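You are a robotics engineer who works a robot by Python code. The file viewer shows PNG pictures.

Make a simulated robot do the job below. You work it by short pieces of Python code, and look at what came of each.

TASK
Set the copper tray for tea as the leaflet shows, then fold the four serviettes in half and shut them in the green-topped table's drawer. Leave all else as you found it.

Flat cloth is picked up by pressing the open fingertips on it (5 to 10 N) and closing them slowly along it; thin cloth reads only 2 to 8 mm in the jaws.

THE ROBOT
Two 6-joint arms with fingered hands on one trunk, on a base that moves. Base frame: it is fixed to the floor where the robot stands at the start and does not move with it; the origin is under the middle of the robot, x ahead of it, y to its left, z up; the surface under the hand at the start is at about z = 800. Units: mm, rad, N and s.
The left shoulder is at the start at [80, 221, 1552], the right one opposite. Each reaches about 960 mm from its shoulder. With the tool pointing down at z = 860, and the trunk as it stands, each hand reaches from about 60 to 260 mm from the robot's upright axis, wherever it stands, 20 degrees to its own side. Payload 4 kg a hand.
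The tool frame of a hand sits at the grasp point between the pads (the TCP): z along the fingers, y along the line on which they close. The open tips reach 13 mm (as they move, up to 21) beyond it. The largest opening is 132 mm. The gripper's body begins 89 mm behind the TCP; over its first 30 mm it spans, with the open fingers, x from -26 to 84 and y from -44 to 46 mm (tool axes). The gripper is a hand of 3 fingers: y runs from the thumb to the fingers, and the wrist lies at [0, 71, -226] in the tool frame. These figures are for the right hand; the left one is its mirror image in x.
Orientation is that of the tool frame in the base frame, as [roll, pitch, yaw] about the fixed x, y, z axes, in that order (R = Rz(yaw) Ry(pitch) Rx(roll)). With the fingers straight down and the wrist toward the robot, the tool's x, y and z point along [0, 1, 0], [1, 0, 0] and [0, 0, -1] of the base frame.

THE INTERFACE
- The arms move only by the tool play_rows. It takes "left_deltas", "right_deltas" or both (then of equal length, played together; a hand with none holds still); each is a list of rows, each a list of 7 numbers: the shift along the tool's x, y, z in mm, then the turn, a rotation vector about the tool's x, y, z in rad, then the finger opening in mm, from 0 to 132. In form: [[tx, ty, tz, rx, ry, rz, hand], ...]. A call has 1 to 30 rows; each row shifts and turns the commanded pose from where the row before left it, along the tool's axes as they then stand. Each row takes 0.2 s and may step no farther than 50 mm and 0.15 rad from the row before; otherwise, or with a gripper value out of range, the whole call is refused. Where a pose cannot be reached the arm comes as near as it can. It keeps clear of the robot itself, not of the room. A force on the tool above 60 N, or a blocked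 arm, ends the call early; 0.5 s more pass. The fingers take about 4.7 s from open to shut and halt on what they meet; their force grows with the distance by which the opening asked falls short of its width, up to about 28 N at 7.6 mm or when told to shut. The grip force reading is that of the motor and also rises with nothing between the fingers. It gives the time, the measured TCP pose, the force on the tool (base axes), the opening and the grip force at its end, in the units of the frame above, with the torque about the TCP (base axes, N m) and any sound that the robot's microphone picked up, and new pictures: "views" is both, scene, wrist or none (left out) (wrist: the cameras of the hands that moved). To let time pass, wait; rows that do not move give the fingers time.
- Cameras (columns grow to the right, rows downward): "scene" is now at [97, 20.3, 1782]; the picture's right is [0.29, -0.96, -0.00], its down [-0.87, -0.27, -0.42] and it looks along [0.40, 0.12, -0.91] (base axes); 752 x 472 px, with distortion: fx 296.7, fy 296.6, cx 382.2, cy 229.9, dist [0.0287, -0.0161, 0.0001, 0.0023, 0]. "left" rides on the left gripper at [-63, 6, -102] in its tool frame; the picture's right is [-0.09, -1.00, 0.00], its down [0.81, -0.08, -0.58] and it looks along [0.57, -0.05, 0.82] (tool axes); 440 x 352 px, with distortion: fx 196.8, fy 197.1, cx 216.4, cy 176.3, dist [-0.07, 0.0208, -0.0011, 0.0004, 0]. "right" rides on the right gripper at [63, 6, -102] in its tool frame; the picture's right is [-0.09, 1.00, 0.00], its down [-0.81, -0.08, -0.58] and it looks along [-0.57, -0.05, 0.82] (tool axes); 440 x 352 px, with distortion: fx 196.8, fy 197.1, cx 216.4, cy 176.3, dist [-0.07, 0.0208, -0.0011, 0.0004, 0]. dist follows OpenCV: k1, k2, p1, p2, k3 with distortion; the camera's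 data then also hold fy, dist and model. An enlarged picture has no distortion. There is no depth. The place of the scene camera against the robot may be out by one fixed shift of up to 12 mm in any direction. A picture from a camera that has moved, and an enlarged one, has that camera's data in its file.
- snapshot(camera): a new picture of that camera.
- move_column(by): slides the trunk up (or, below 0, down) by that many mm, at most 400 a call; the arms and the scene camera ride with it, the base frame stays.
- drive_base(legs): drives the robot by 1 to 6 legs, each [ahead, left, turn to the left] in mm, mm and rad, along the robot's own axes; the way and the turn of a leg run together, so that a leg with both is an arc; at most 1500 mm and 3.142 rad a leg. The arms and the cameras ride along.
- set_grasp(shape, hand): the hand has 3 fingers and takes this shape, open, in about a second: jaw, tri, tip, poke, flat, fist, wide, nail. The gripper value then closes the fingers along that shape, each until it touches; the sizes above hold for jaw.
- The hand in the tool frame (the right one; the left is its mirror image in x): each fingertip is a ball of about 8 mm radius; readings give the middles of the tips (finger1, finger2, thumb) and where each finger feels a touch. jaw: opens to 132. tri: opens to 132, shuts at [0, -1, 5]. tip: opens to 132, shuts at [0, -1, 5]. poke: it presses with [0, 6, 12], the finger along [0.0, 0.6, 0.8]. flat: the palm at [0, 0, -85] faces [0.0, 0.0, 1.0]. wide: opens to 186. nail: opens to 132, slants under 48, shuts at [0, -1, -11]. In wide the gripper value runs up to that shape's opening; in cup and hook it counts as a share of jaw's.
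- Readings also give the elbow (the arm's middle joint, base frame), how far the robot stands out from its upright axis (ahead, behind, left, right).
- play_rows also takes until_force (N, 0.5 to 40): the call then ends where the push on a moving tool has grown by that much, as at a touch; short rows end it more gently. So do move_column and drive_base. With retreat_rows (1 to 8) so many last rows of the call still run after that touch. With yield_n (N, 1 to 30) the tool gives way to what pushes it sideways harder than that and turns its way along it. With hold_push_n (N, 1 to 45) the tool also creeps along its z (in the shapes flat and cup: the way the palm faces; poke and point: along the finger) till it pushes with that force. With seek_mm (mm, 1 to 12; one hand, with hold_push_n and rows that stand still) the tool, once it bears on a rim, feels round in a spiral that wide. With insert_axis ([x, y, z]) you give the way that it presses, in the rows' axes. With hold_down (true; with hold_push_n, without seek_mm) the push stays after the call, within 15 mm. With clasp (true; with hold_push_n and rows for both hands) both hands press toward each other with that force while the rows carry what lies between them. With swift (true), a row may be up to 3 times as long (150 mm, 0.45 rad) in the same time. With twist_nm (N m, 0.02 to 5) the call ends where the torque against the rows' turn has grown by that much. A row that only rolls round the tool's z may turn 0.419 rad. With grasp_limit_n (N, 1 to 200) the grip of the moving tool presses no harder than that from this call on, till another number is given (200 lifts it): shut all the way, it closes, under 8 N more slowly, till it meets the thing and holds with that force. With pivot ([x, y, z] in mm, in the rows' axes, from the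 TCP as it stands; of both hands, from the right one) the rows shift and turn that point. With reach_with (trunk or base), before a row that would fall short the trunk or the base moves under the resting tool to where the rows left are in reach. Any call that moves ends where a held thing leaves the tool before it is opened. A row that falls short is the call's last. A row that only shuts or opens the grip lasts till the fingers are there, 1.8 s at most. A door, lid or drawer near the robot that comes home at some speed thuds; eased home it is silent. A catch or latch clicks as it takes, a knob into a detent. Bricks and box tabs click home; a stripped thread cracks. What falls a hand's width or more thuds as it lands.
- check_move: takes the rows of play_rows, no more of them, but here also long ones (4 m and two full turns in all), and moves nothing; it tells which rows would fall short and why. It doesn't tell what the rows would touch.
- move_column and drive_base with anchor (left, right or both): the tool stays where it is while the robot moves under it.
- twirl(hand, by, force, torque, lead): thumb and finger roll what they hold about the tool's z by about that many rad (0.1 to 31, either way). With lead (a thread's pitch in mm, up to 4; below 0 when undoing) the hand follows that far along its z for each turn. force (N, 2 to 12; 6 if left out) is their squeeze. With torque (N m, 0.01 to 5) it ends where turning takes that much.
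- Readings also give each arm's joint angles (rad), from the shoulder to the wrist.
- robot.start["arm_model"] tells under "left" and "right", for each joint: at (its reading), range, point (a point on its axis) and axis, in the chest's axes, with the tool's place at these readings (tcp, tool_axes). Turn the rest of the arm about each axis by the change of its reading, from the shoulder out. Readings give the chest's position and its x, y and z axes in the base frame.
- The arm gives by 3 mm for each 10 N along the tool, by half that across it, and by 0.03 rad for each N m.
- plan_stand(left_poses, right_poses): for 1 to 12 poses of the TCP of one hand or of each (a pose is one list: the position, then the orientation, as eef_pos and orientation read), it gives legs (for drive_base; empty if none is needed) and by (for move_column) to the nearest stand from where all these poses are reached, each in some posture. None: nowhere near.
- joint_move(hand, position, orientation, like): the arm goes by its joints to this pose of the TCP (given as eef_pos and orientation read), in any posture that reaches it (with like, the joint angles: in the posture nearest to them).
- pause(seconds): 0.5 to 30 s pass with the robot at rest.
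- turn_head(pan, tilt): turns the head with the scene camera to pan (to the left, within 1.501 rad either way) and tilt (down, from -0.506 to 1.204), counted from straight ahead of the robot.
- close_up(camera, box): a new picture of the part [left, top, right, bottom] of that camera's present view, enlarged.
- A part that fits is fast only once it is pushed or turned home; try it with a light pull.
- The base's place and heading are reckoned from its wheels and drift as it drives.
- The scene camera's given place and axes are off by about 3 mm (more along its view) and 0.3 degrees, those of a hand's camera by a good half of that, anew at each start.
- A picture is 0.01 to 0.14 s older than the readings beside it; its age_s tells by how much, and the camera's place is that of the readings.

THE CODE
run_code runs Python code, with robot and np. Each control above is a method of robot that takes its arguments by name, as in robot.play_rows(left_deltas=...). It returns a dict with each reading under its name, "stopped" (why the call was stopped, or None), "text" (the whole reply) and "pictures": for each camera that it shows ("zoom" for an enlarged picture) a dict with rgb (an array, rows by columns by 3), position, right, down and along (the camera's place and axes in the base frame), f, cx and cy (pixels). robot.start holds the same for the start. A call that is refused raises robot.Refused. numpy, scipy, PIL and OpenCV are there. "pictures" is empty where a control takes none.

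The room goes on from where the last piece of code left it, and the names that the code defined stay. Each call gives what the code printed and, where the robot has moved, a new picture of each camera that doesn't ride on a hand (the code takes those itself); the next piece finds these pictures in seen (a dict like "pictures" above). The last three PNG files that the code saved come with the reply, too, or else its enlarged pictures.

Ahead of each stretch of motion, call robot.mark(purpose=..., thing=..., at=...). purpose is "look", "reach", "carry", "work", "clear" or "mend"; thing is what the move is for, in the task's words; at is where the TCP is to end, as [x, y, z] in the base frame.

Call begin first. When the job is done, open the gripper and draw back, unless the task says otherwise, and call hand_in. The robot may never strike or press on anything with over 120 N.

Request:
begin()

```text
The code runs in /workdir/runs/start0.
t: 0.0
left_eef_pos: [483.0, 294.7, 854.7]
left_orientation: [-3.14, 0.003, 1.571]
left_force: [0.0, 0.0, 0.0]
left_wrist_torque: [0.0, 0.0, 0.0]
left_width: 131.9
left_grip_force: 0.1
left_shape: jaw
left_fingertips: [[-11.1, 73.8, 4.8], [11.9, 73.8, 5.3], [0.1, -75.5, 3.6]]
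left_joint angles: [0.155, 0.332, 0.0, 0.969, -0.106, -1.99, -0.164]
left_elbow: [236.0, 245.0, 1210.0]
right_eef_pos: [410.5, -65.4, 852.7]
right_orientation: [3.142, 0.0, 1.571]
right_force: [0.0, 0.0, 0.0]
right_wrist_torque: [0.0, 0.0, 0.0]
right_width: 131.9
right_grip_force: 0.1
right_shape: jaw
right_fingertips: [[12.4, 74.6, 4.8], [-12.2, 74.2, 5.0], [-0.1, -75.1, 4.3]]
right_joint angles: [-0.37, 0.171, 0.0, 1.185, 0.26, -2.005, 0.401]
right_elbow: [175.0, -184.0, 1189.0]
trunk travel left (down, up): [-805.0, 35.0]
robot x, y, heading: [-0.3, 0.1, -0.0]
stands out: [610.0, 290.0, 340.0, 310.0]
chest position: [3.7, 0.8, 1551.9]
chest axes: [[1.0, 0.0, -0.0024], [0.0, 1.0, -0.0005], [0.0024, 0.0005, 1.0]]
head pan, tilt: [0.298, 1.134]
at 0 s; pictures: scene
```

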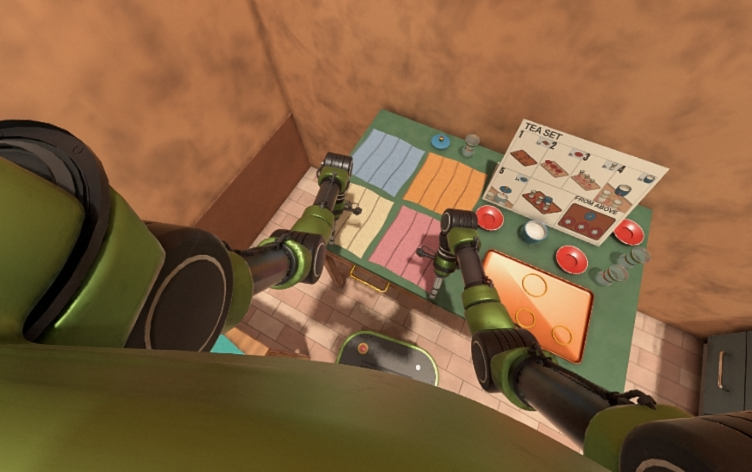

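```python
import numpy as np, cv2
from PIL import Image
print(robot.start.keys())
for k,v in robot.start.items():
    if k not in('pictures','text'): print(k,v)
p=robot.start['pictures']['scene']
print({k:v for k,v in p.items() if k!='rgb'})
a=robot.close_up(camera='scene',box=[480,110,680,250])
b=robot.close_up(camera='scene',box=[460,190,670,370])
c=robot.close_up(camera='scene',box=[310,100,500,310])
print({k:v for k,v in a['pictures']['zoom'].items() if k!='rgb'}, a['pictures']['zoom']['rgb'].shape)
```

```text
dict_keys(['stopped', 'text', 't', 'left_eef_pos', 'left_orientation', 'left_force', 'left_wrist_torque', 'left_width', 'left_grip_force', 'left_shape', 'left_fingertips', 'left_joint angles', 'left_elbow', 'right_eef_pos', 'right_orientation', 'right_force', 'right_wrist_torque', 'right_width', 'right_grip_force', 'right_shape', 'right_fingertips', 'right_joint angles', 'right_elbow', 'trunk travel left (down, up)', 'robot x, y, heading', 'stands out', 'chest position', 'chest axes', 'head pan, tilt', 'pictures', 'arm_model'])
stopped None
t 0.0
left_eef_pos [483.0, 294.7, 854.7]
left_orientation [-3.14, 0.003, 1.571]
left_force [0.0, 0.0, 0.0]
left_wrist_torque [0.0, 0.0, 0.0]
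left_width 131.9
left_grip_force 0.1
left_shape jaw
left_fingertips [[-11.1, 73.8, 4.8], [11.9, 73.8, 5.3], [0.1, -75.5, 3.6]]
left_joint angles [0.155, 0.332, 0.0, 0.969, -0.106, -1.99, -0.164]
left_elbow [236.0, 245.0, 1210.0]
right_eef_pos [410.5, -65.4, 852.7]
right_orientation [3.142, 0.0, 1.571]
right_force [0.0, 0.0, 0.0]
right_wrist_torque [0.0, 0.0, 0.0]
right_width 131.9
right_grip_force 0.1
right_shape jaw
right_fingertips [[12.4, 74.6, 4.8], [-12.2, 74.2, 5.0], [-0.1, -75.1, 4.3]]
right_joint angles [-0.37, 0.171, 0.0, 1.185, 0.26, -2.005, 0.401]
right_elbow [175.0, -184.0, 1189.0]
trunk travel left (down, up) [-805.0, 35.0]
robot x, y, heading [-0.3, 0.1, -0.0]
stands out [610.0, 290.0, 340.0, 310.0]
chest position [3.7, 0.8, 1551.9]
chest axes [[1.0, 0.0, -0.0024], [0.0, 1.0, -0.0005], [0.0024, 0.0005, 1.0]]
head pan, tilt [0.298, 1.134]
arm_model {'left': {'at': [0.15586, 0.33179, 0.0, 0.96813, -0.10647, -1.9902, -0.16476], 'range': [[-1.8675, 1.8675], [-1.15192, 2.16421], [0.0, 0.0], [0.03491, 2.56563], [-2.86234, 2.86234], [-2.00713, 2.00713], [-3.00197, 3.00197]], 'point': [[76.1, 219.9, 104.0], [76.3, 220.0, 0.4], [112.8, 225.7, -105.8], [233.2, 244.7, -341.4], [327.6, 259.5, -407.0], [549.1, 294.3, -468.6], [504.2, 294.2, -522.4]], 'axis': [[-0.0024, -0.0005, 1.0], [0.1552, -0.9879, -0.0002], [0.0, 0.0, 0.0], [0.1552, -0.9879, -0.0002], [-0.9525, -0.1497, 0.2651], [0.1265, -0.9866, -0.1027], [0.6408, 0.0022, 0.7677]], 'slides': [False, False, False, False, False, False, False], 'tcp': [478.9, 293.7, -694.4], 'tool_axes': [[-0.0005, 1.0, -0.0025], [1.0, 0.0005, 0.0025], [0.0025, -0.0025, -1.0]]}, 'right': {'at': [-0.37036, 0.17157, 0.0, 1.18578, 0.2597, -2.00573, 0.40108], 'range': [[-1.8675, 1.8675], [-1.15192, 2.16421], [0.0, 0.0], [0.03491, 2.56563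], [-2.86234, 2.86234], [-2.00713, 2.00713], [-3.00197, 3.00197]], 'point': [[76.1, -221.7, 103.8], [76.3, -221.7, 0.2], [94.5, -214.7, -110.6], [171.7, -184.8, -362.6], [264.1, -148.9, -422.6], [476.1, -66.6, -471.3], [431.3, -66.5, -525.1]], 'axis': [[0.0024, 0.0005, -1.0], [0.362, -0.9322, 0.0004], [0.0, 0.0, 0.0], [0.362, -0.9322, 0.0004], [0.9115, 0.3539, -0.2095], [0.2998, -0.9205, -0.2507], [-0.6394, 0.0012, -0.7689]], 'slides': [False, False, False, False, False, False, False], 'tcp': [406.4, -66.3, -697.2], 'tool_axes': [[0.0005, 1.0, 0.0011], [1.0, -0.0005, 0.0044], [0.0044, 0.0011, -1.0]]}}
{'position': array([  97. ,   20.3, 1782. ]), 'right': array([ 2.946e-01, -9.556e-01, -2.000e-04]), 'down': array([-0.8671, -0.2672, -0.4203]), 'along': array([ 0.4016,  0.124 , -0.9074]), 'f': 296.7, 'cx': 382.2, 'cy': 229.9, 'fy': 296.6, 'dist': array([ 0.0287, -0.0161,  0.0001,  0.0023,  0.    ]), 'model': 'radial', 'age_s': 0.038}
{'position': array([  97. ,   20.3, 1782. ]), 'right': array([ 2.946e-01, -9.556e-01, -2.000e-04]), 'down': array([-0.8671, -0.2672, -0.4203]), 'along': array([ 0.4016,  0.124 , -0.9074]), 'f': 1006.8, 'cx': -284.2, 'cy': 403.6, 'age_s': 0.038} (472, 752, 3)
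at 0 s; pictures: 002_zoom.png, 003_zoom.png, 004_zoom.png
```

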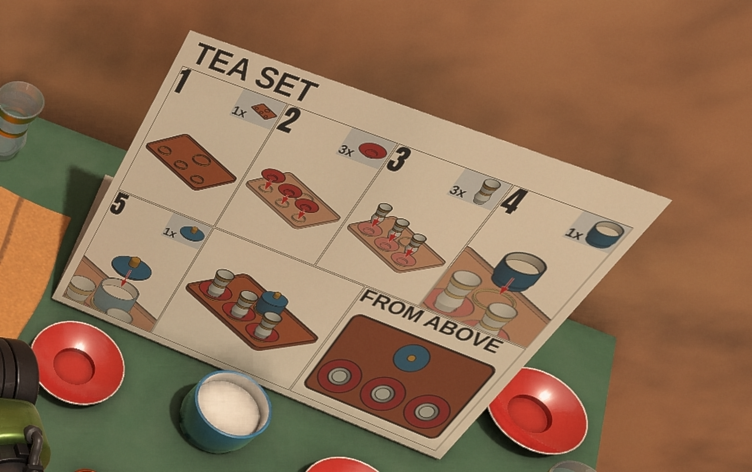

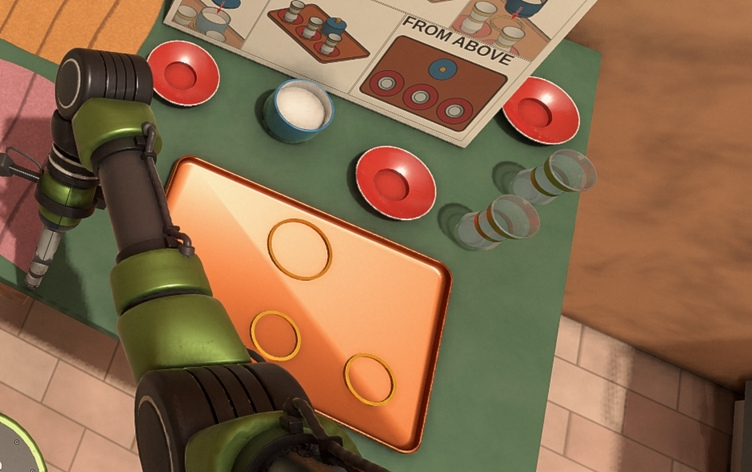

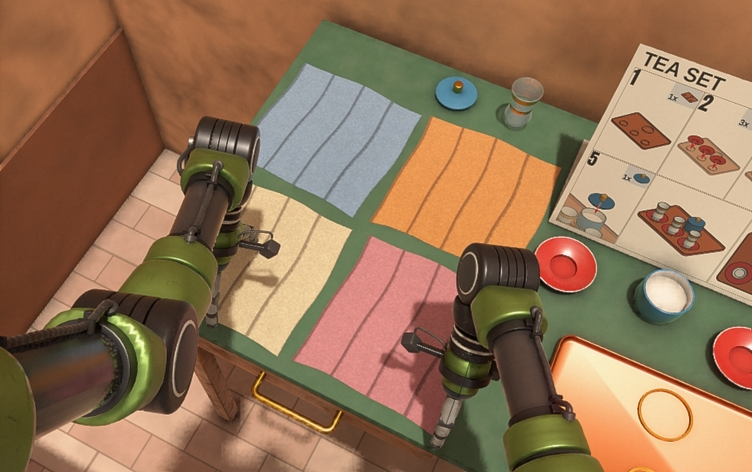

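```python
a=robot.close_up(camera='scene',box=[505,120,605,190])
b=robot.close_up(camera='scene',box=[570,150,670,220])
c=robot.close_up(camera='scene',box=[485,170,635,255])
```

```text
at 0 s; pictures: 005_zoom.png, 006_zoom.png, 007_zoom.png
```

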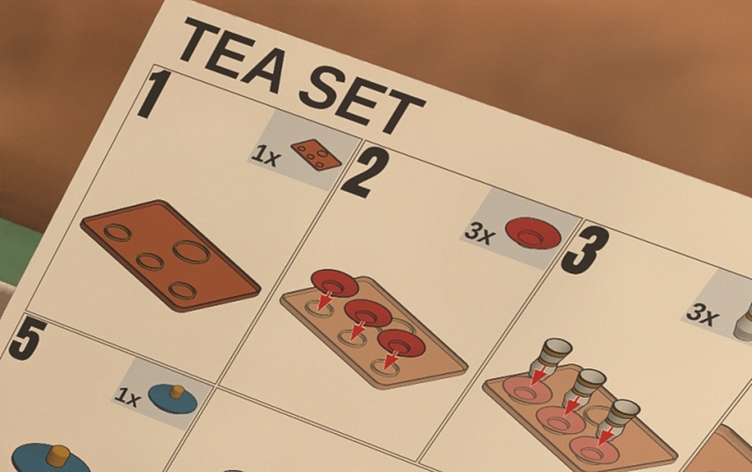

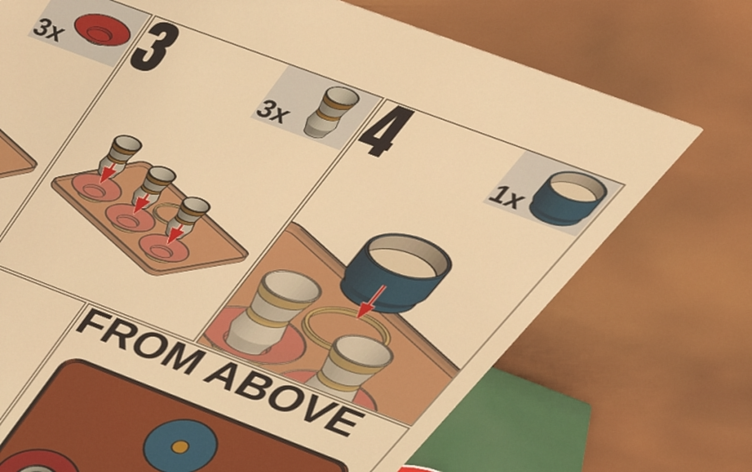

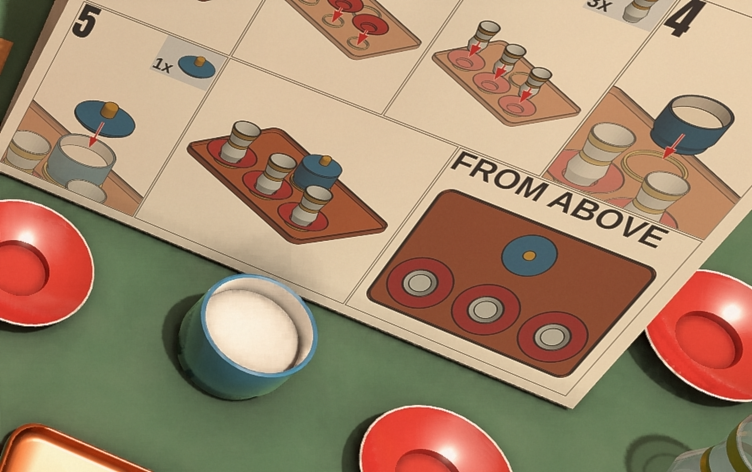

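```python
a=robot.close_up(camera='scene',box=[415,115,495,170])
b=robot.close_up(camera='scene',box=[550,210,665,295])
c=robot.close_up(camera='scene',box=[465,195,565,260])
```

```text
at 0 s; pictures: 008_zoom.png, 009_zoom.png, 010_zoom.png
```

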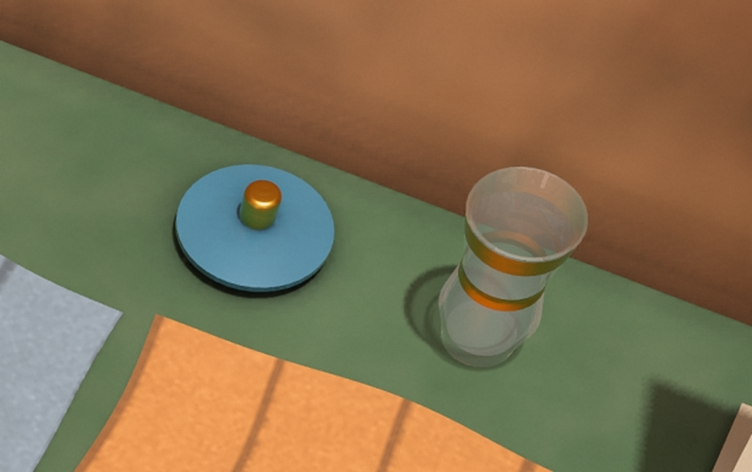

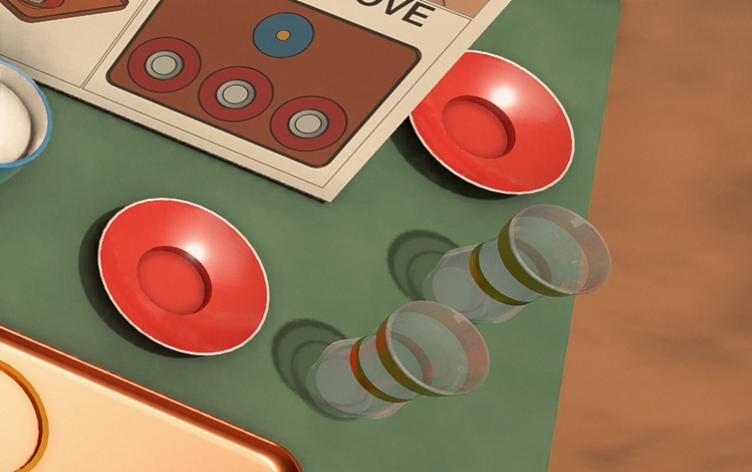

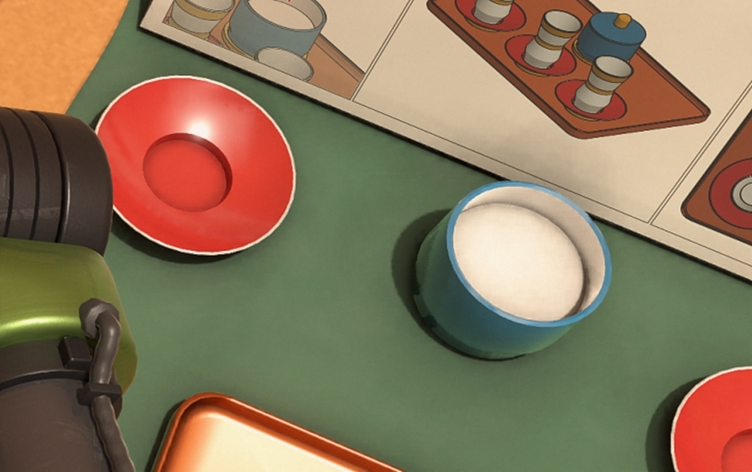

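```python
from scipy.spatial.transform import Rotation as Rot
def ray(p,u,v):
    fy=p.get('fy',p['f'])
    if p.get('dist') is not None:
        K=np.array([[p['f'],0,p['cx']],[0,fy,p['cy']],[0,0,1.]])
        x,y=cv2.undistortPointsIter(np.array([[[u,v]]],float),K,np.array(p['dist'],float),None,None,(3,50,1e-9))[0,0]
    else:
        x=(u-p['cx'])/p['f']; y=(v-p['cy'])/fy
    d=x*np.array(p['right'])+y*np.array(p['down'])+np.array(p['along'])
    return np.array(p['position'],float),d/np.linalg.norm(d)
def onz(p,u,v,z):
    o,d=ray(p,u,v); return o+d*(z-o[2])/d[2]
def proj(p,P):
    P=np.atleast_2d(np.array(P,float))-np.array(p['position'])
    X=np.c_[P@p['right'],P@p['down'],P@p['along']]
    fy=p.get('fy',p['f'])
    K=np.array([[p['f'],0,p['cx']],[0,fy,p['cy']],[0,0,1.]])
    dist=np.array(p['dist'],float) if p.get('dist') is not None else np.zeros(5)
    return cv2.projectPoints(X.reshape(-1,1,3),np.zeros(3),np.zeros(3),K,dist)[0].reshape(-1,2)
def tri(obs):
    A=np.zeros((3,3));b=np.zeros(3)
    for p,u,v in obs:
        o,d=ray(p,u,v);M=np.eye(3)-np.outer(d,d);A+=M;b+=M@o
    X=np.linalg.solve(A,b)
    return X,[round(float(np.linalg.norm(np.cross(X-ray(p,u,v)[0],ray(p,u,v)[1]))),1) for p,u,v in obs]
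def save(p,name,scale=1):
    im=p['rgb'] if isinstance(p,dict) else p
    im=Image.fromarray(np.asarray(im).astype('uint8'))
    if scale!=1: im=im.resize((int(im.width*scale),int(im.height*scale)),Image.LANCZOS)
    im.save(name)
def snap(c): return robot.snapshot(camera=c)['pictures'][c]
def zoom(c,box): return robot.close_up(camera=c,box=list(box))['pictures']['zoom']
np.set_printoptions(precision=1,suppress=True)
S0=snap('scene');L0=snap('left');R0=snap('right')
save(S0,'s.png',2);save(L0,'l.png',2);save(R0,'r.png',2)
for n,(u,v) in dict(tl=(385,108),tr=(652,208),br=(624,392),near=(440,303),nl=(326,247),lid=(441,143),g3=(467,151),sa=(488,218),sb=(571,261),sc=(627,233),bowl=(531,235),g1=(603,278),g2=(621,263),r1=(534,285),r2=(525,318),r3=(562,336)).items():
    print(n,onz(S0,u,v,800))
```

```text
tl [1110.7  320.4  800. ]
tr [ 911.7 -774.1  800. ]
br [ 245.2 -658.7  800. ]
near [ 335.8 -103.   800. ]
nl [408.8 325.6 800. ]
lid [988.7  37.4 800. ]
g3 [978.5 -74.2 800. ]
sa [ 693.1 -204.7  800. ]
sb [ 609.9 -499.8  800. ]
sc [ 777.2 -683.6  800. ]
bowl [ 669.4 -361.1  800. ]
g1 [ 579.4 -602.8  800. ]
g2 [ 652.4 -660.7  800. ]
r1 [ 487.  -387.4  800. ]
r2 [ 370.1 -369.6  800. ]
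r3 [ 349.3 -482.8  800. ]
at 0 s; pictures: s.png, l.png, r.png
```

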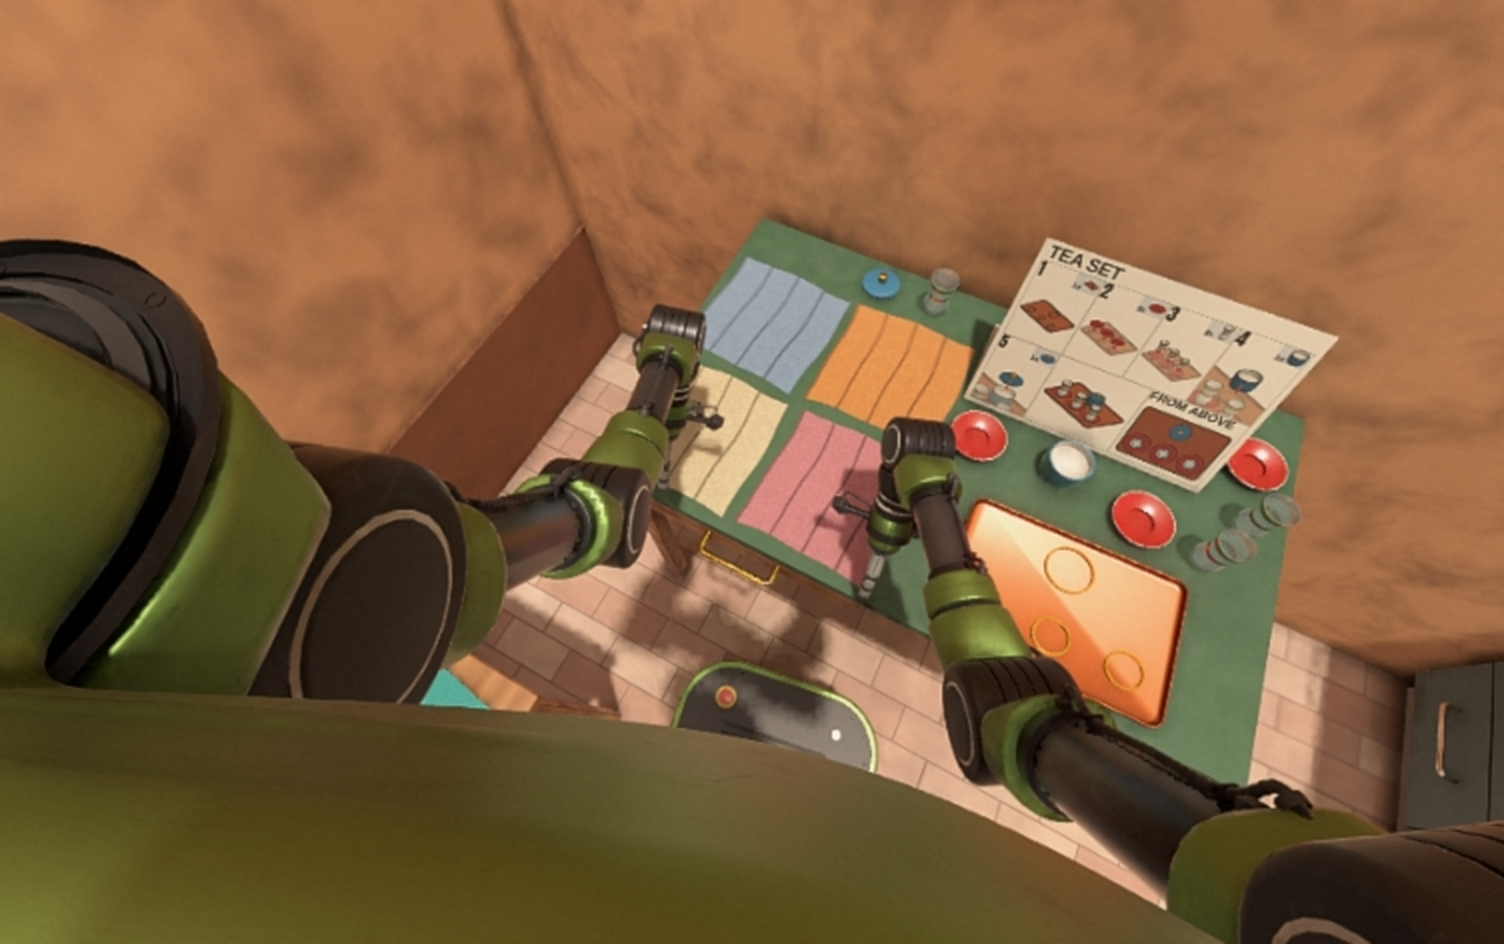

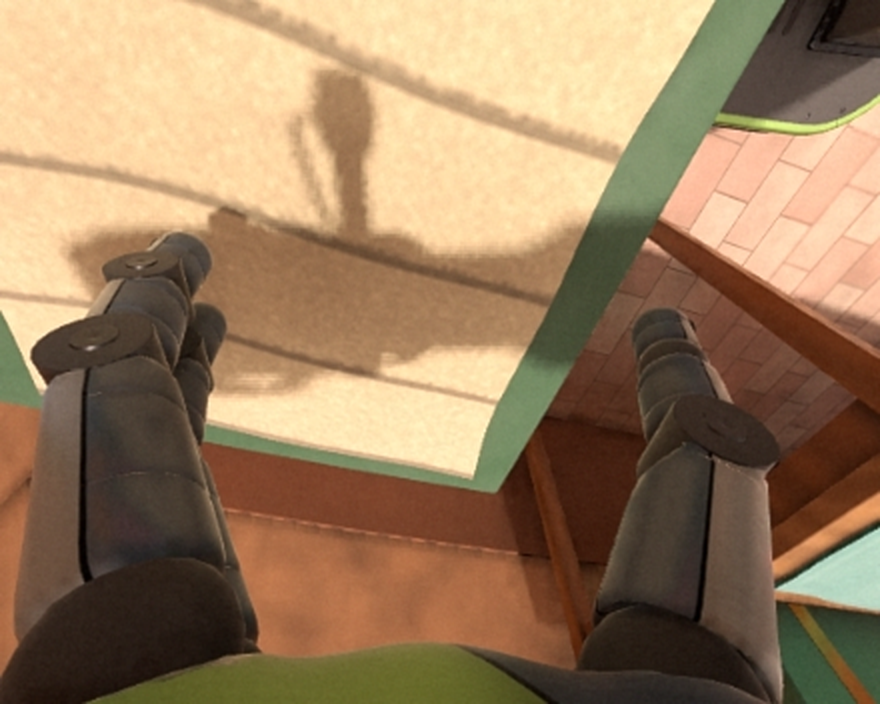

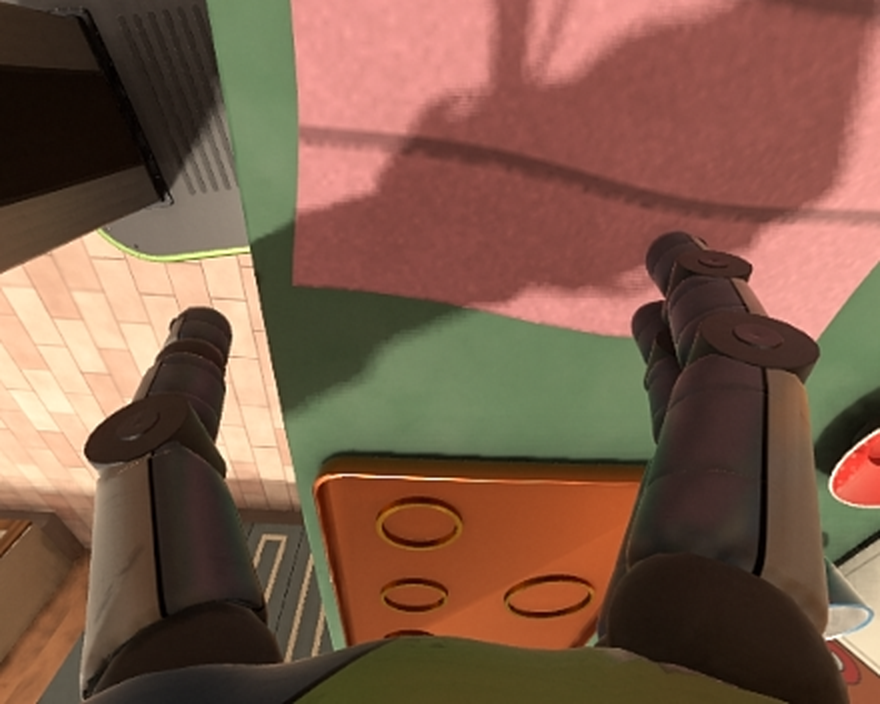

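```python
for z in (200,250,300,350):
    print('base front',z,onz(S0,400,342,z),onz(S0,345,345,z),onz(S0,437,372,z), 'R',onz(R0,120,125,z),onz(R0,80,130,z),onz(R0,85,100,z))
# pink near right corner; ring2; big ring
print(tri([(S0,525,318),(R0,414/2,595/2)]))
print(tri([(S0,534,285),(R0,548/2,596/2)]))
print('pink corner',onz(R0,293/2,285/2,800),'tbl corner',onz(L0,497/2,491/2,800),'yellow corner',onz(L0,474/2,476/2,800))
print('edge R',onz(R0,208/2,0,800),onz(R0,262/2,300/2,800),onz(R0,333/2,640/2,800))
print('edge L',onz(L0,785/2,0,800),onz(L0,600/2,320/2,800))
print('ring1',onz(R0,420/2,522/2,805),onz(R0,414/2,595/2,805),onz(R0,548/2,596/2,805))
Z1=zoom('scene',[310,230,450,318]);Z2=zoom('scene',[320,300,460,388]);Z3=zoom('scene',[470,245,610,375])
```

```text
base front 200 [234.7 -29.2 200. ] [140.6 227.9 200. ] [ 158.5 -233.6  200. ] R [   2.3 -243.9  200. ] [-175.5 -245.9  200. ] [ -98.  -133.4  200. ]
base front 250 [230.4 -27.6 250. ] [139.2 221.4 250. ] [ 156.6 -225.6  250. ] R [  29.6 -227.9  250. ] [-136.4 -229.9  250. ] [ -64.  -124.7  250. ]
base front 300 [226.  -26.1 300. ] [137.8 214.8 300. ] [ 154.6 -217.6  300. ] R [  57. -212.  300.] [ -97.3 -213.8  300. ] [ -30.  -116.1  300. ]
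base front 350 [221.7 -24.5 350. ] [136.5 208.3 350. ] [ 152.7 -209.5  350. ] R [  84.3 -196.   350. ] [ -58.2 -197.7  350. ] [   4.  -107.5  350. ]
(array([ 367.1, -367.3,  803.7]), [2.0, 2.0])
(array([ 485.1, -386.6,  801.6]), [1.2, 1.2])
pink corner [348.3 -70.4 800. ] tbl corner [425.1 449.5 800. ] yellow corner [442.6 435.3 800. ]
edge R [349.   26.2 800. ] [332.  -76.2 800. ] [ 263.1 -478.9  800. ]
edge L [380.7 200.1 800. ] [401.4 317.5 800. ]
ring1 [ 384.1 -248.7  805. ] [ 365.9 -362.   805. ] [ 482.2 -377.2  805. ]
at 0 s; pictures: 014_zoom.png, 015_zoom.png, 016_zoom.png
```

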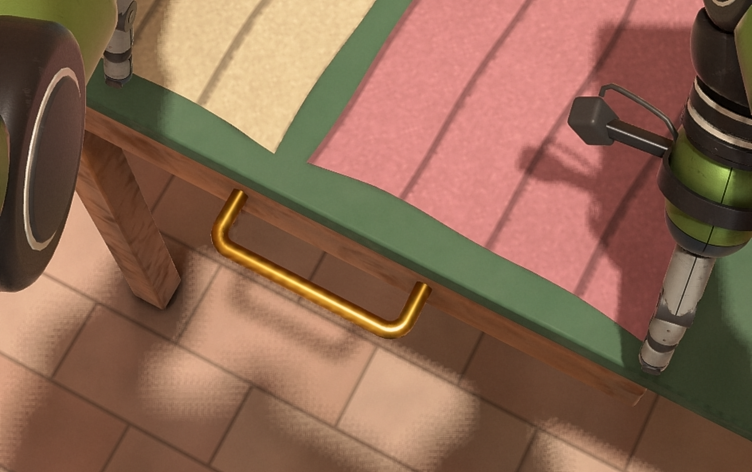

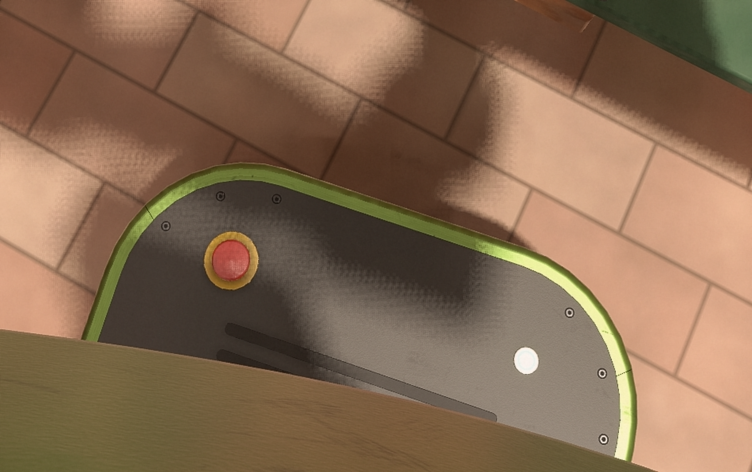

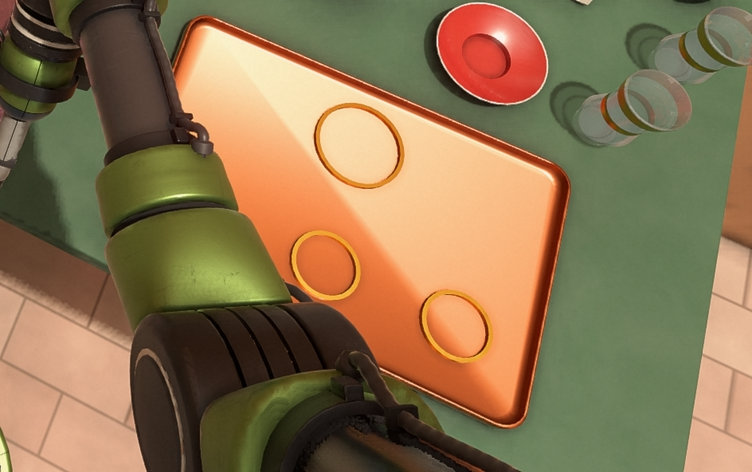

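```python
def zat(c,P,w=126,pic=None):
    pic=pic or snap(c)
    u,v=proj(pic,P)[0]
    H,W=pic['rgb'].shape[:2]
    h=w*H/W
    l=min(max(u-w/2,0),W-w);t=min(max(v-h/2,0),H-h)
    return zoom(c,[int(l),int(t),int(l+w),int(t+h)])
def circ(c,r,n=90):
    a=np.linspace(0,2*np.pi,n,endpoint=False)
    return np.c_[c[0]+r*np.cos(a),c[1]+r*np.sin(a),np.full(n,c[2])]
def overlay(p,circs=(),pts=(),name='o.png',scale=2,crop=None,lines=()):
    im=cv2.resize(np.ascontiguousarray(p['rgb']).astype('uint8'),None,fx=scale,fy=scale,interpolation=cv2.INTER_CUBIC)
    for c,r in circs:
        for u,v in proj(p,circ(c,r,60)):
            if abs(u)<1e4 and abs(v)<1e4: cv2.circle(im,(int((u+.5)*scale),int((v+.5)*scale)),1,(0,255,255),-1)
    for P in pts:
        u,v=proj(p,P)[0]
        if abs(u)<1e4 and abs(v)<1e4: cv2.drawMarker(im,(int((u+.5)*scale),int((v+.5)*scale)),(255,0,255),cv2.MARKER_CROSS,12,1)
    for A,B in lines:
        for u,v in proj(p,np.linspace(A,B,40)):
            if abs(u)<1e4 and abs(v)<1e4: cv2.circle(im,(int((u+.5)*scale),int((v+.5)*scale)),1,(0,255,255),-1)
    if crop: im=im[crop[1]*scale:crop[3]*scale,crop[0]*scale:crop[2]*scale]
    if name: Image.fromarray(im).save(name)
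    return im
from scipy.optimize import least_squares
def fitc(p,uv,z):
    P=np.array([onz(p,u,v,z) for u,v in uv])[:,:2]
    A=np.c_[2*P,np.ones(len(P))];s=np.linalg.lstsq(A,(P**2).sum(1),rcond=None)[0]
    r=np.sqrt(s[2]+s[0]**2+s[1]**2)
    return np.array([s[0],s[1],z]),round(float(r),1),round(float(np.std(np.linalg.norm(P-s[:2],axis=1))),2)
ZA=zoom('scene',[415,115,495,170]);ZB=zoom('scene',[550,210,665,295]);ZC=zoom('scene',[465,195,565,260])
sbr=[(98,258),(160,198),(269,300),(208,354),(120,212),(240,235),(140,330)]
sbw=[(137,272),(165,246),(211,288),(185,315)]
for z in (815,820,825,830): print('sb rim',fitc(ZB,sbr,z))
for z in (803,808,812): print('sb well',fitc(ZB,sbw,z))
print('sc',fitc(ZB,[(470,50),(574,145),(520,194),(412,125),(540,80),(450,172)],820))
print('sa',fitc(ZC,[(180,76),(296,180),(210,254),(97,135),(125,220),(260,110)],820))
for z in (850,860,870): print('bowl',fitc(ZC,[(447,235),(515,181),(611,272),(545,327),(480,300),(585,215)],z))
print('bowl foot',fitc(ZC,[(420,310),(450,346),(500,359),(550,345)],805))
for z in (880,890,900):
    print('g1',fitc(ZB,[(385,335),(425,300),(489,360),(450,396)],z),'g2',fitc(ZB,[(507,240),(548,204),(611,262),(572,294)],z),'g3',fitc(ZA,[(465,210),(523,167),(588,218),(530,262)],z))
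print('g1 foot',fitc(ZB,[(314,375),(330,405),(360,415),(335,352)],803),'g3 foot',fitc(ZA,[(441,330),(480,367),(520,335),(455,358)],802))
print('lid',fitc(ZA,[(176,222),(250,164),(335,232),(262,288)],808),'knob top',[onz(ZA,262,193,z) for z in (825,830,835,840)],fitc(ZA,[(241,212),(258,229),(277,214)],815))
print('rings',fitc(Z3,[(315,138),(352,103),(404,152),(368,188)],806),fitc(Z3,[(291,260),(320,231),(361,270),(332,300)],806),fitc(Z3,[(420,318),(449,290),(493,333),(464,362)],806))
```

```text
sb rim (array([ 608.4, -494.5,  815. ]), 50.2, 0.42)
sb rim (array([ 605.7, -491.8,  820. ]), 49.9, 0.42)
sb rim (array([ 603.1, -489.2,  825. ]), 49.7, 0.42)
sb rim (array([ 600.5, -486.5,  830. ]), 49.4, 0.41)
sb well (array([ 609.4, -495.7,  803. ]), 22.3, 0.16)
sb well (array([ 606.8, -493.1,  808. ]), 22.2, 0.16)
sb well (array([ 604.7, -491. ,  812. ]), 22.1, 0.16)
sc (array([ 770. , -673.8,  820. ]), 50.7, 0.34)
sa (array([ 684. , -204.6,  820. ]), 49.7, 0.54)
bowl (array([ 665.1, -356.8,  850. ]), 37.9, 0.46)
bowl (array([ 659. , -352.7,  860. ]), 37.5, 0.45)
bowl (array([ 652.9, -348.7,  870. ]), 37.1, 0.45)
bowl foot (array([ 665.5, -357.5,  805. ]), 37.5, 0.78)
g1 (array([ 571.5, -597.7,  880. ]), 27.8, 0.09) g2 (array([ 654.2, -665.9,  880. ]), 28.0, 0.34) g3 (array([966.3, -77.3, 880. ]), 27.7, 0.02)
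g1 (array([ 566.3, -590.9,  890. ]), 27.5, 0.09) g2 (array([ 648. , -658.2,  890. ]), 27.7, 0.34) g3 (array([956.6, -76.2, 890. ]), 27.4, 0.02)
g1 (array([ 561., -584.,  900.]), 27.2, 0.09) g2 (array([ 641.8, -650.6,  900. ]), 27.4, 0.34) g3 (array([947. , -75.1, 900. ]), 27.1, 0.02)
g1 foot (array([ 572.6, -598.6,  803. ]), 19.5, 0.14) g3 foot (array([960.6, -77.6, 802. ]), 19.0, 0.13)
lid (array([989.7,  40.2, 808. ]), 38.7, 0.0) knob top [array([994.6,  41.1, 825. ]), array([989.9,  41. , 830. ]), array([985.2,  40.9, 835. ]), array([980.5,  40.8, 840. ])] (array([990.1,  39.8, 815. ]), 8.8, 0.0)
rings (array([ 485.7, -387.3,  806. ]), 39.6, 0.18) (array([ 368.6, -369. ,  806. ]), 29.6, 0.4) (array([ 350.6, -480.5,  806. ]), 29.7, 0.55)
at 0 s; pictures: 017_zoom.png, 018_zoom.png, 019_zoom.png
```

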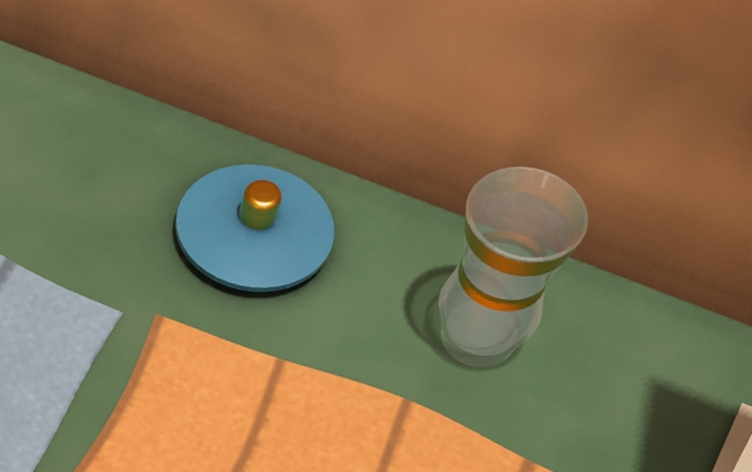

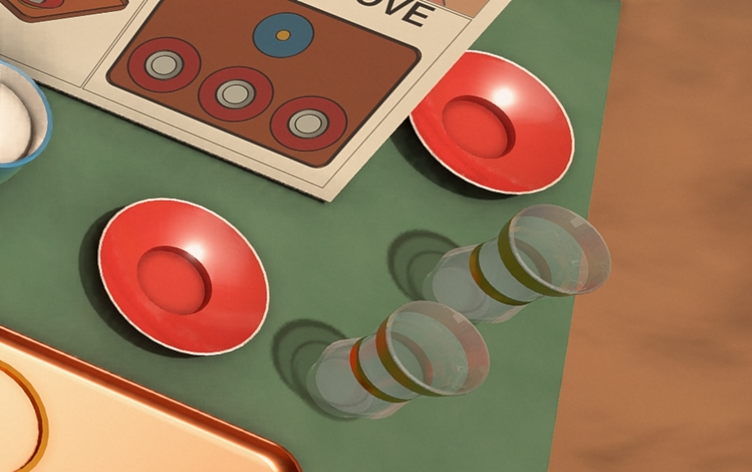

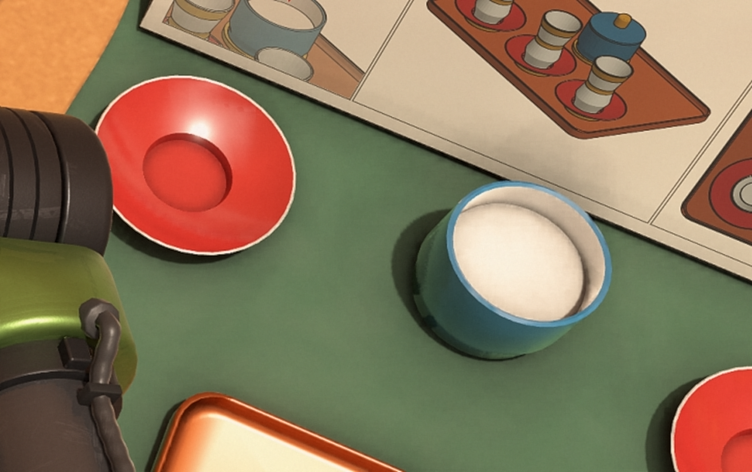

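```python
TH=np.radians(-9.9);U=np.array([np.cos(TH),np.sin(TH),0]);V=np.array([-np.sin(TH),np.cos(TH),0]);Z=np.array([0,0,1.])
def tb(P): P=np.array(P,float);return np.array([P@U,P@V,P[2]])
def bt(u,v,z): return u*U+v*V+z*Z
ZL=zoom('scene',[480,110,680,250]);ZS=zoom('scene',[310,100,500,310])
bl=onz(ZL,52,298,800);br=onz(ZL,440,459,800);print('leaf bottom',tb(bl),tb(br),np.linalg.norm(bl-br))
for z in (1000,1050,1100):
    a=onz(ZL,190,31,z);b=onz(ZL,672,200,z);print(z,tb(a),tb(b),np.linalg.norm(a-b))
print('back foot',tb(onz(ZL,106,176,800)))
print('tray',[tb(onz(Z3,u,v,815)) for u,v in [(195,15),(571,175),(520,430)]])
for n,c in dict(blue=[(305,64),(421,114),(354,218)],orange=[(432,117),(560,168),(372,221)],yellow=[(351,229),(279,355)],pink=[(371,237),(294,361)]).items():
    print(n,[tb(onz(ZS,u,v,801)) for u,v in c])
print('table',tb(onz(ZS,323,20,800)),tb(onz(ZL,615,338,800)),tb([425.1,449.5,800]),tb([263,-479,800]))
for n,P in dict(sa=[684,-204.6,820],sb=[605.7,-491.8,820],sc=[770,-673.8,820],bowl=[665,-357,850],g1=[571,-597,882],g2=[653,-665,882],g3=[962,-77,882],lid=[990,40,830],r1=[387,-254,806],r2=[368.6,-369,806],r3=[350.6,-480.5,806],rb=[485.7,-387.3,806]).items(): print(n,tb(P))
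for z in (700,730,760): print('handle',z,[tb(onz(Z1,u,v,z)) for u,v in [(240,192),(218,243),(398,332),(425,285),(640,402)]])
AM=robot.start['arm_model']
def fk(side,q):
    m=AM[side];Rm=np.eye(3);t=np.zeros(3);pts=[]
    for i in range(7):
        p=np.array(m['point'][i]);pts.append(Rm@p+t)
        if i==2: continue
        ax=np.array(m['axis'][i]);ax=ax/np.linalg.norm(ax)
        Ri=Rot.from_rotvec(ax*(q[i]-m['at'][i])).as_matrix()
        t=Rm@(p-Ri@p)+t;Rm=Rm@Ri
    return Rm@np.array(m['tcp'])+t,Rm@np.array(m['tool_axes']).T,pts
print(fk('right',AM['right']['at'])[:2])
```

```text
leaf bottom [786.8 -35.  800. ] [ 785.  -461.6  800. ] 426.58920688854056
1000 [1015.   -42.1 1000. ] [1013.6 -506.5 1000. ] 464.4134516566692
1050 [ 956.   -37.1 1050. ] [ 954.7 -471.8 1050. ] 434.7194969471635
1100 [ 897.  -32. 1100.] [ 895.8 -437.  1100. ] 405.0255422376577
back foot [978.2 -36.8 800. ]
tray [array([ 593.9, -122.1,  815. ]), array([ 599.8, -470.8,  815. ]), array([ 367.4, -473.6,  815. ])]
blue [array([907.2, 496.8, 801. ]), array([897.7, 250.1, 801. ]), array([641.5, 262.5, 801. ])]
orange [array([900.5, 229.3, 801. ]), array([899.2, -16.9, 801. ]), array([650. , 232.7, 801. ])]
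yellow [array([619.8, 257.6, 801. ]), array([367.2, 258. , 801. ])]
pink [array([621.1, 220.8, 801. ]), array([369.2, 232.7, 801. ])]
table [1025.9  518.8  800. ] [1021.3 -607.6  800. ] [341.5 515.9 800. ] [ 341.4 -426.7  800. ]
sa [709. -84. 820.]
sb [ 681.2 -380.3  820. ]
sc [ 874.4 -531.4  820. ]
bowl [ 716.5 -237.4  850. ]
g1 [ 665.1 -489.9  882. ]
g2 [ 757.6 -542.8  882. ]
g3 [960.9  89.5 882. ]
lid [968.4 209.6 830. ]
r1 [ 424.9 -183.7  806. ]
r2 [ 426.6 -300.1  806. ]
r3 [ 428.  -413.1  806. ]
rb [ 545.1 -298.   806. ]
handle 700 [array([356.6, 289.9, 700. ]), array([317.1, 285.4, 700. ]), array([318.5, 145.1, 700. ]), array([356.1, 143.2, 700. ]), array([350.2, -20.7, 700. ])]
handle 730 [array([349.3, 282.9, 730. ]), array([310.9, 278.5, 730. ]), array([312.3, 142.1, 730. ]), array([348.8, 140.2, 730. ]), array([343. , -19.1, 730. ])]
handle 760 [array([341.9, 275.9, 760. ]), array([304.6, 271.6, 760. ]), array([306. , 139.1, 760. ]), array([341.5, 137.3, 760. ]), array([335.9, -17.5, 760. ])]
(array([ 406.4,  -66.3, -697.2]), array([[ 0.,  1.,  0.],
       [ 1., -0.,  0.],
       [ 0.,  0., -1.]]))
at 0 s; pictures: 020_zoom.png, 021_zoom.png
```

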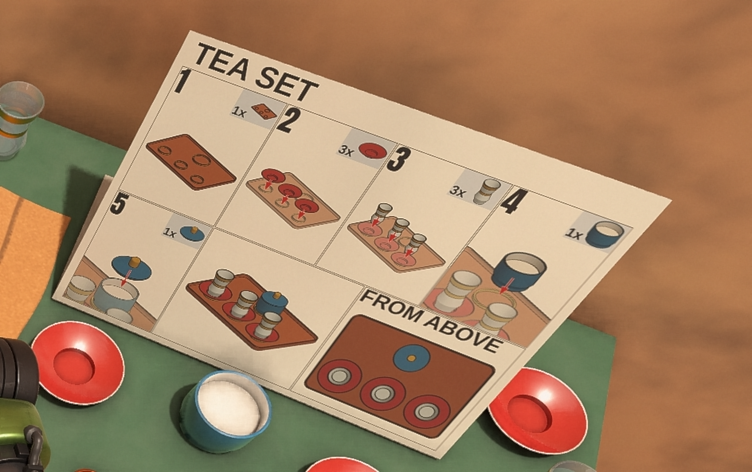

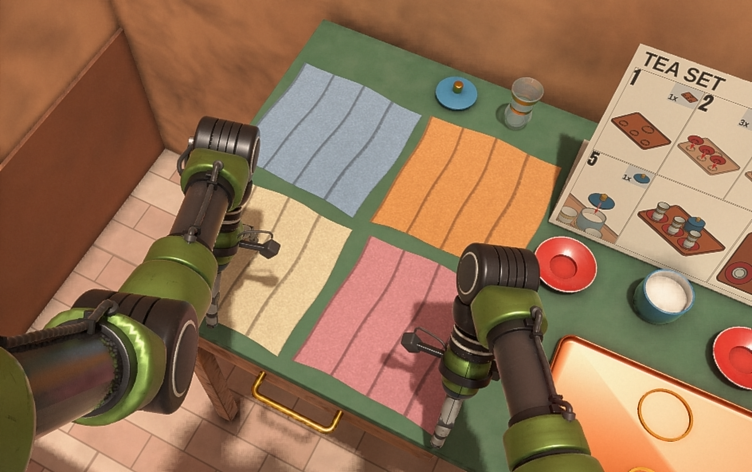

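```python
print('wall',tb(onz(S0,642,311,0)),tb(onz(S0,700,335,0)),tb(onz(S0,311,168,0)), 'left wall',tb(onz(S0,250,245,0)))
def Rpsi(psi,tilt=0,tdir=0):
    # psi: direction of tool y in the table frame (deg); tilt: fingers lean toward table direction tdir
    a=np.radians(psi)+TH
    y=np.array([np.cos(a),np.sin(a),0]);z=np.array([0,0,-1.]);x=np.cross(y,z)
    R=np.c_[x,y,z]
    if tilt:
        b=np.radians(tdir)+TH;d=np.array([np.cos(b),np.sin(b),0])
        R=Rot.from_rotvec(np.cross(z,d)*np.radians(tilt)).as_matrix()@R
    return R
IDX=[0,1,3,4,5,6]
def ik(side,P,R,chest,q0):
    cp,cR=chest
    Pl=cR.T@(np.array(P)-cp);Rl=cR.T@R
    rg=np.array(AM[side]['range'])[IDX]
    def f(x):
        q=np.zeros(7);q[IDX]=x;p,r,_=fk(side,q)
        return np.r_[p-Pl,200*Rot.from_matrix(r@Rl.T).as_rotvec()]
    x0=np.clip(np.array(q0)[IDX],rg[:,0]+1e-3,rg[:,1]-1e-3)
    s=least_squares(f,x0,bounds=(rg[:,0],rg[:,1]),max_nfev=60)
    q=np.zeros(7);q[IDX]=s.x
    pts=[cp+cR@p for p in fk(side,q)[2]]
    return q,np.linalg.norm(s.fun),pts
def chest_at(u,v,z,h=0):
    return bt(u,v,z),Rot.from_euler('z',TH+np.radians(h)).as_matrix()
def chain(side,poses,chest,q0,verbose=True):
    q=np.array(q0);Pp=None
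    for n,P,R in poses:
        if Pp is not None:
            rv=Rot.from_matrix(Rp.T@R).as_rotvec();worst=0
            for s in np.linspace(0,1,6)[1:]:
                q,e,pts=ik(side,Pp+(P-Pp)*s,Rp@Rot.from_rotvec(rv*s).as_matrix(),chest,q);worst=max(worst,e)
        else: q,e,pts=ik(side,P,R,chest,q);worst=e
        Pp,Rp=P,R
        if verbose: print(side[0],n,'err %.0f/%.0f'%(e,worst),np.array2string(q[IDX],precision=2),'elbow',tb(pts[3]).round(),'wrist',tb(pts[5]).round())
    return q
ch=chest_at(140,-130,1290)
PR=[('h',bt(600,-330,950),Rpsi(110)),('sb',bt(681,-380,822),Rpsi(125)),('r3',bt(428,-414,824),Rpsi(125)),('sc',bt(874,-531,822),Rpsi(150)),('scup',bt(874,-531,930),Rpsi(150)),('r2',bt(427,-300,824),Rpsi(125)),('sa',bt(709,-84,822),Rpsi(125)),('r1',bt(425,-185,824),Rpsi(125)),('g1',bt(665,-490,875),Rpsi(100)),('r2',bt(427,-300,885),Rpsi(100)),('g2',bt(758,-543,875),Rpsi(100)),('r3',bt(428,-414,885),Rpsi(100)),('bowl',bt(716,-237,840),Rpsi(90)),('rb',bt(545,-298,840),Rpsi(90))]
chain('right',PR,ch,[0,0.2,0,1.5,0.8,-1.3,-1.5])
PL=[('h',bt(650,150,950),Rpsi(-110)),('g3',bt(961,90,875),Rpsi(-120,15)),('r1',bt(425,-185,885),Rpsi(-150,15,-30)),('lid',bt(968,210,835),Rpsi(-120,15)),('rb',bt(545,-298,885),Rpsi(-150,15,-30))]
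chain('left',PL,ch,[0,0.2,0,1.5,-0.8,-1.3,1.5])
```

```text
wall [ 1048.2 -1159.7     0. ] [ 1056.3 -1466.5     0. ] [1034.9 1103.4    0. ] left wall [ 343.8 1123.5    0. ]
r h err 30/30 [-0.25  0.15  2.27 -0.84 -2.01 -2.25] elbow [ 307. -328.  925.] wrist [ 554. -265. 1157.]
r sb err 0/9 [-0.07  0.17  1.86 -0.58 -1.62 -2.27] elbow [ 319. -344.  928.] wrist [ 641. -322. 1048.]
r r3 err 0/0 [ 0.03 -0.53  2.51 -0.54 -1.53 -2.31] elbow [  59. -347.  948.] wrist [ 387. -356. 1050.]
r sc err 0/0 [ 0.24  0.7   1.04 -0.21 -1.07 -2.82] elbow [ 479. -415. 1027.] wrist [ 813. -496. 1048.]
r scup err 0/0 [ 0.24  0.76  1.24 -0.19 -1.33 -2.88] elbow [ 496. -419. 1046.] wrist [ 813. -496. 1156.]
r r2 err 0/0 [-0.57 -0.43  2.45 -0.74 -1.89 -1.9 ] elbow [ 114. -418.  933.] wrist [ 387. -242. 1050.]
r sa err 0/0 [-0.62  0.52  1.35 -0.72 -1.81 -1.76] elbow [ 394. -224.  983.] wrist [ 669.  -26. 1048.]
r r1 err 25/25 [-0.89 -0.28  2.32 -0.75 -2.01 -1.67] elbow [ 175. -404.  919.] wrist [ 377. -153. 1041.]
r g1 err 0/8 [ 0.16  0.27  1.9  -0.68 -1.83 -2.2 ] elbow [ 352. -373.  939.] wrist [ 653. -420. 1101.]
r r2 err 48/48 [-0.45 -0.42  2.57 -0.75 -2.01 -1.74] elbow [ 110. -403.  932.] wrist [ 387. -270. 1087.]
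r g2 err 0/25 [ 0.23  0.52  1.51 -0.64 -1.68 -2.16] elbow [ 430. -401.  984.] wrist [ 746. -473. 1101.]
r r3 err 7/7 [-0.04 -0.32  2.57 -0.79 -2.01 -2.14] elbow [ 134. -355.  922.] wrist [ 425. -343. 1106.]
r bowl err 19/28 [-0.35  0.43  1.52 -0.76 -2.01 -1.57] elbow [ 396. -286.  965.] wrist [ 707. -171. 1057.]
r rb err 39/39 [-0.33 -0.11  2.19 -0.77 -2.01 -1.67] elbow [ 215. -352.  913.] wrist [ 514. -249. 1050.]
l h err 190/190 [-0.04  0.4   2.14 -0.83 -2.01  3.  ] elbow [399.  84. 961.] wrist [ 622.   75. 1223.]
l g3 err 161/229 [ 0.12  1.09  0.03  0.91 -0.05  3.  ] elbow [ 565.  132. 1153.] wrist [856. 167. 973.]
l r1 err 385/385 [-0.38  0.93  0.03  0.76 -1.21  3.  ] elbow [ 517.  -30. 1097.] wrist [ 758. -126.  871.]
l lid err 123/343 [ 0.27  1.08  0.03  0.81 -0.06  3.  ] elbow [ 553.  181. 1147.] wrist [833. 258. 962.]
l rb err 314/314 [-0.5   1.06  0.03  0.84 -0.85  3.  ] elbow [ 519.  -76. 1139.] wrist [ 770. -214.  948.]
at 0 s; pictures: none, as the robot has not moved
```

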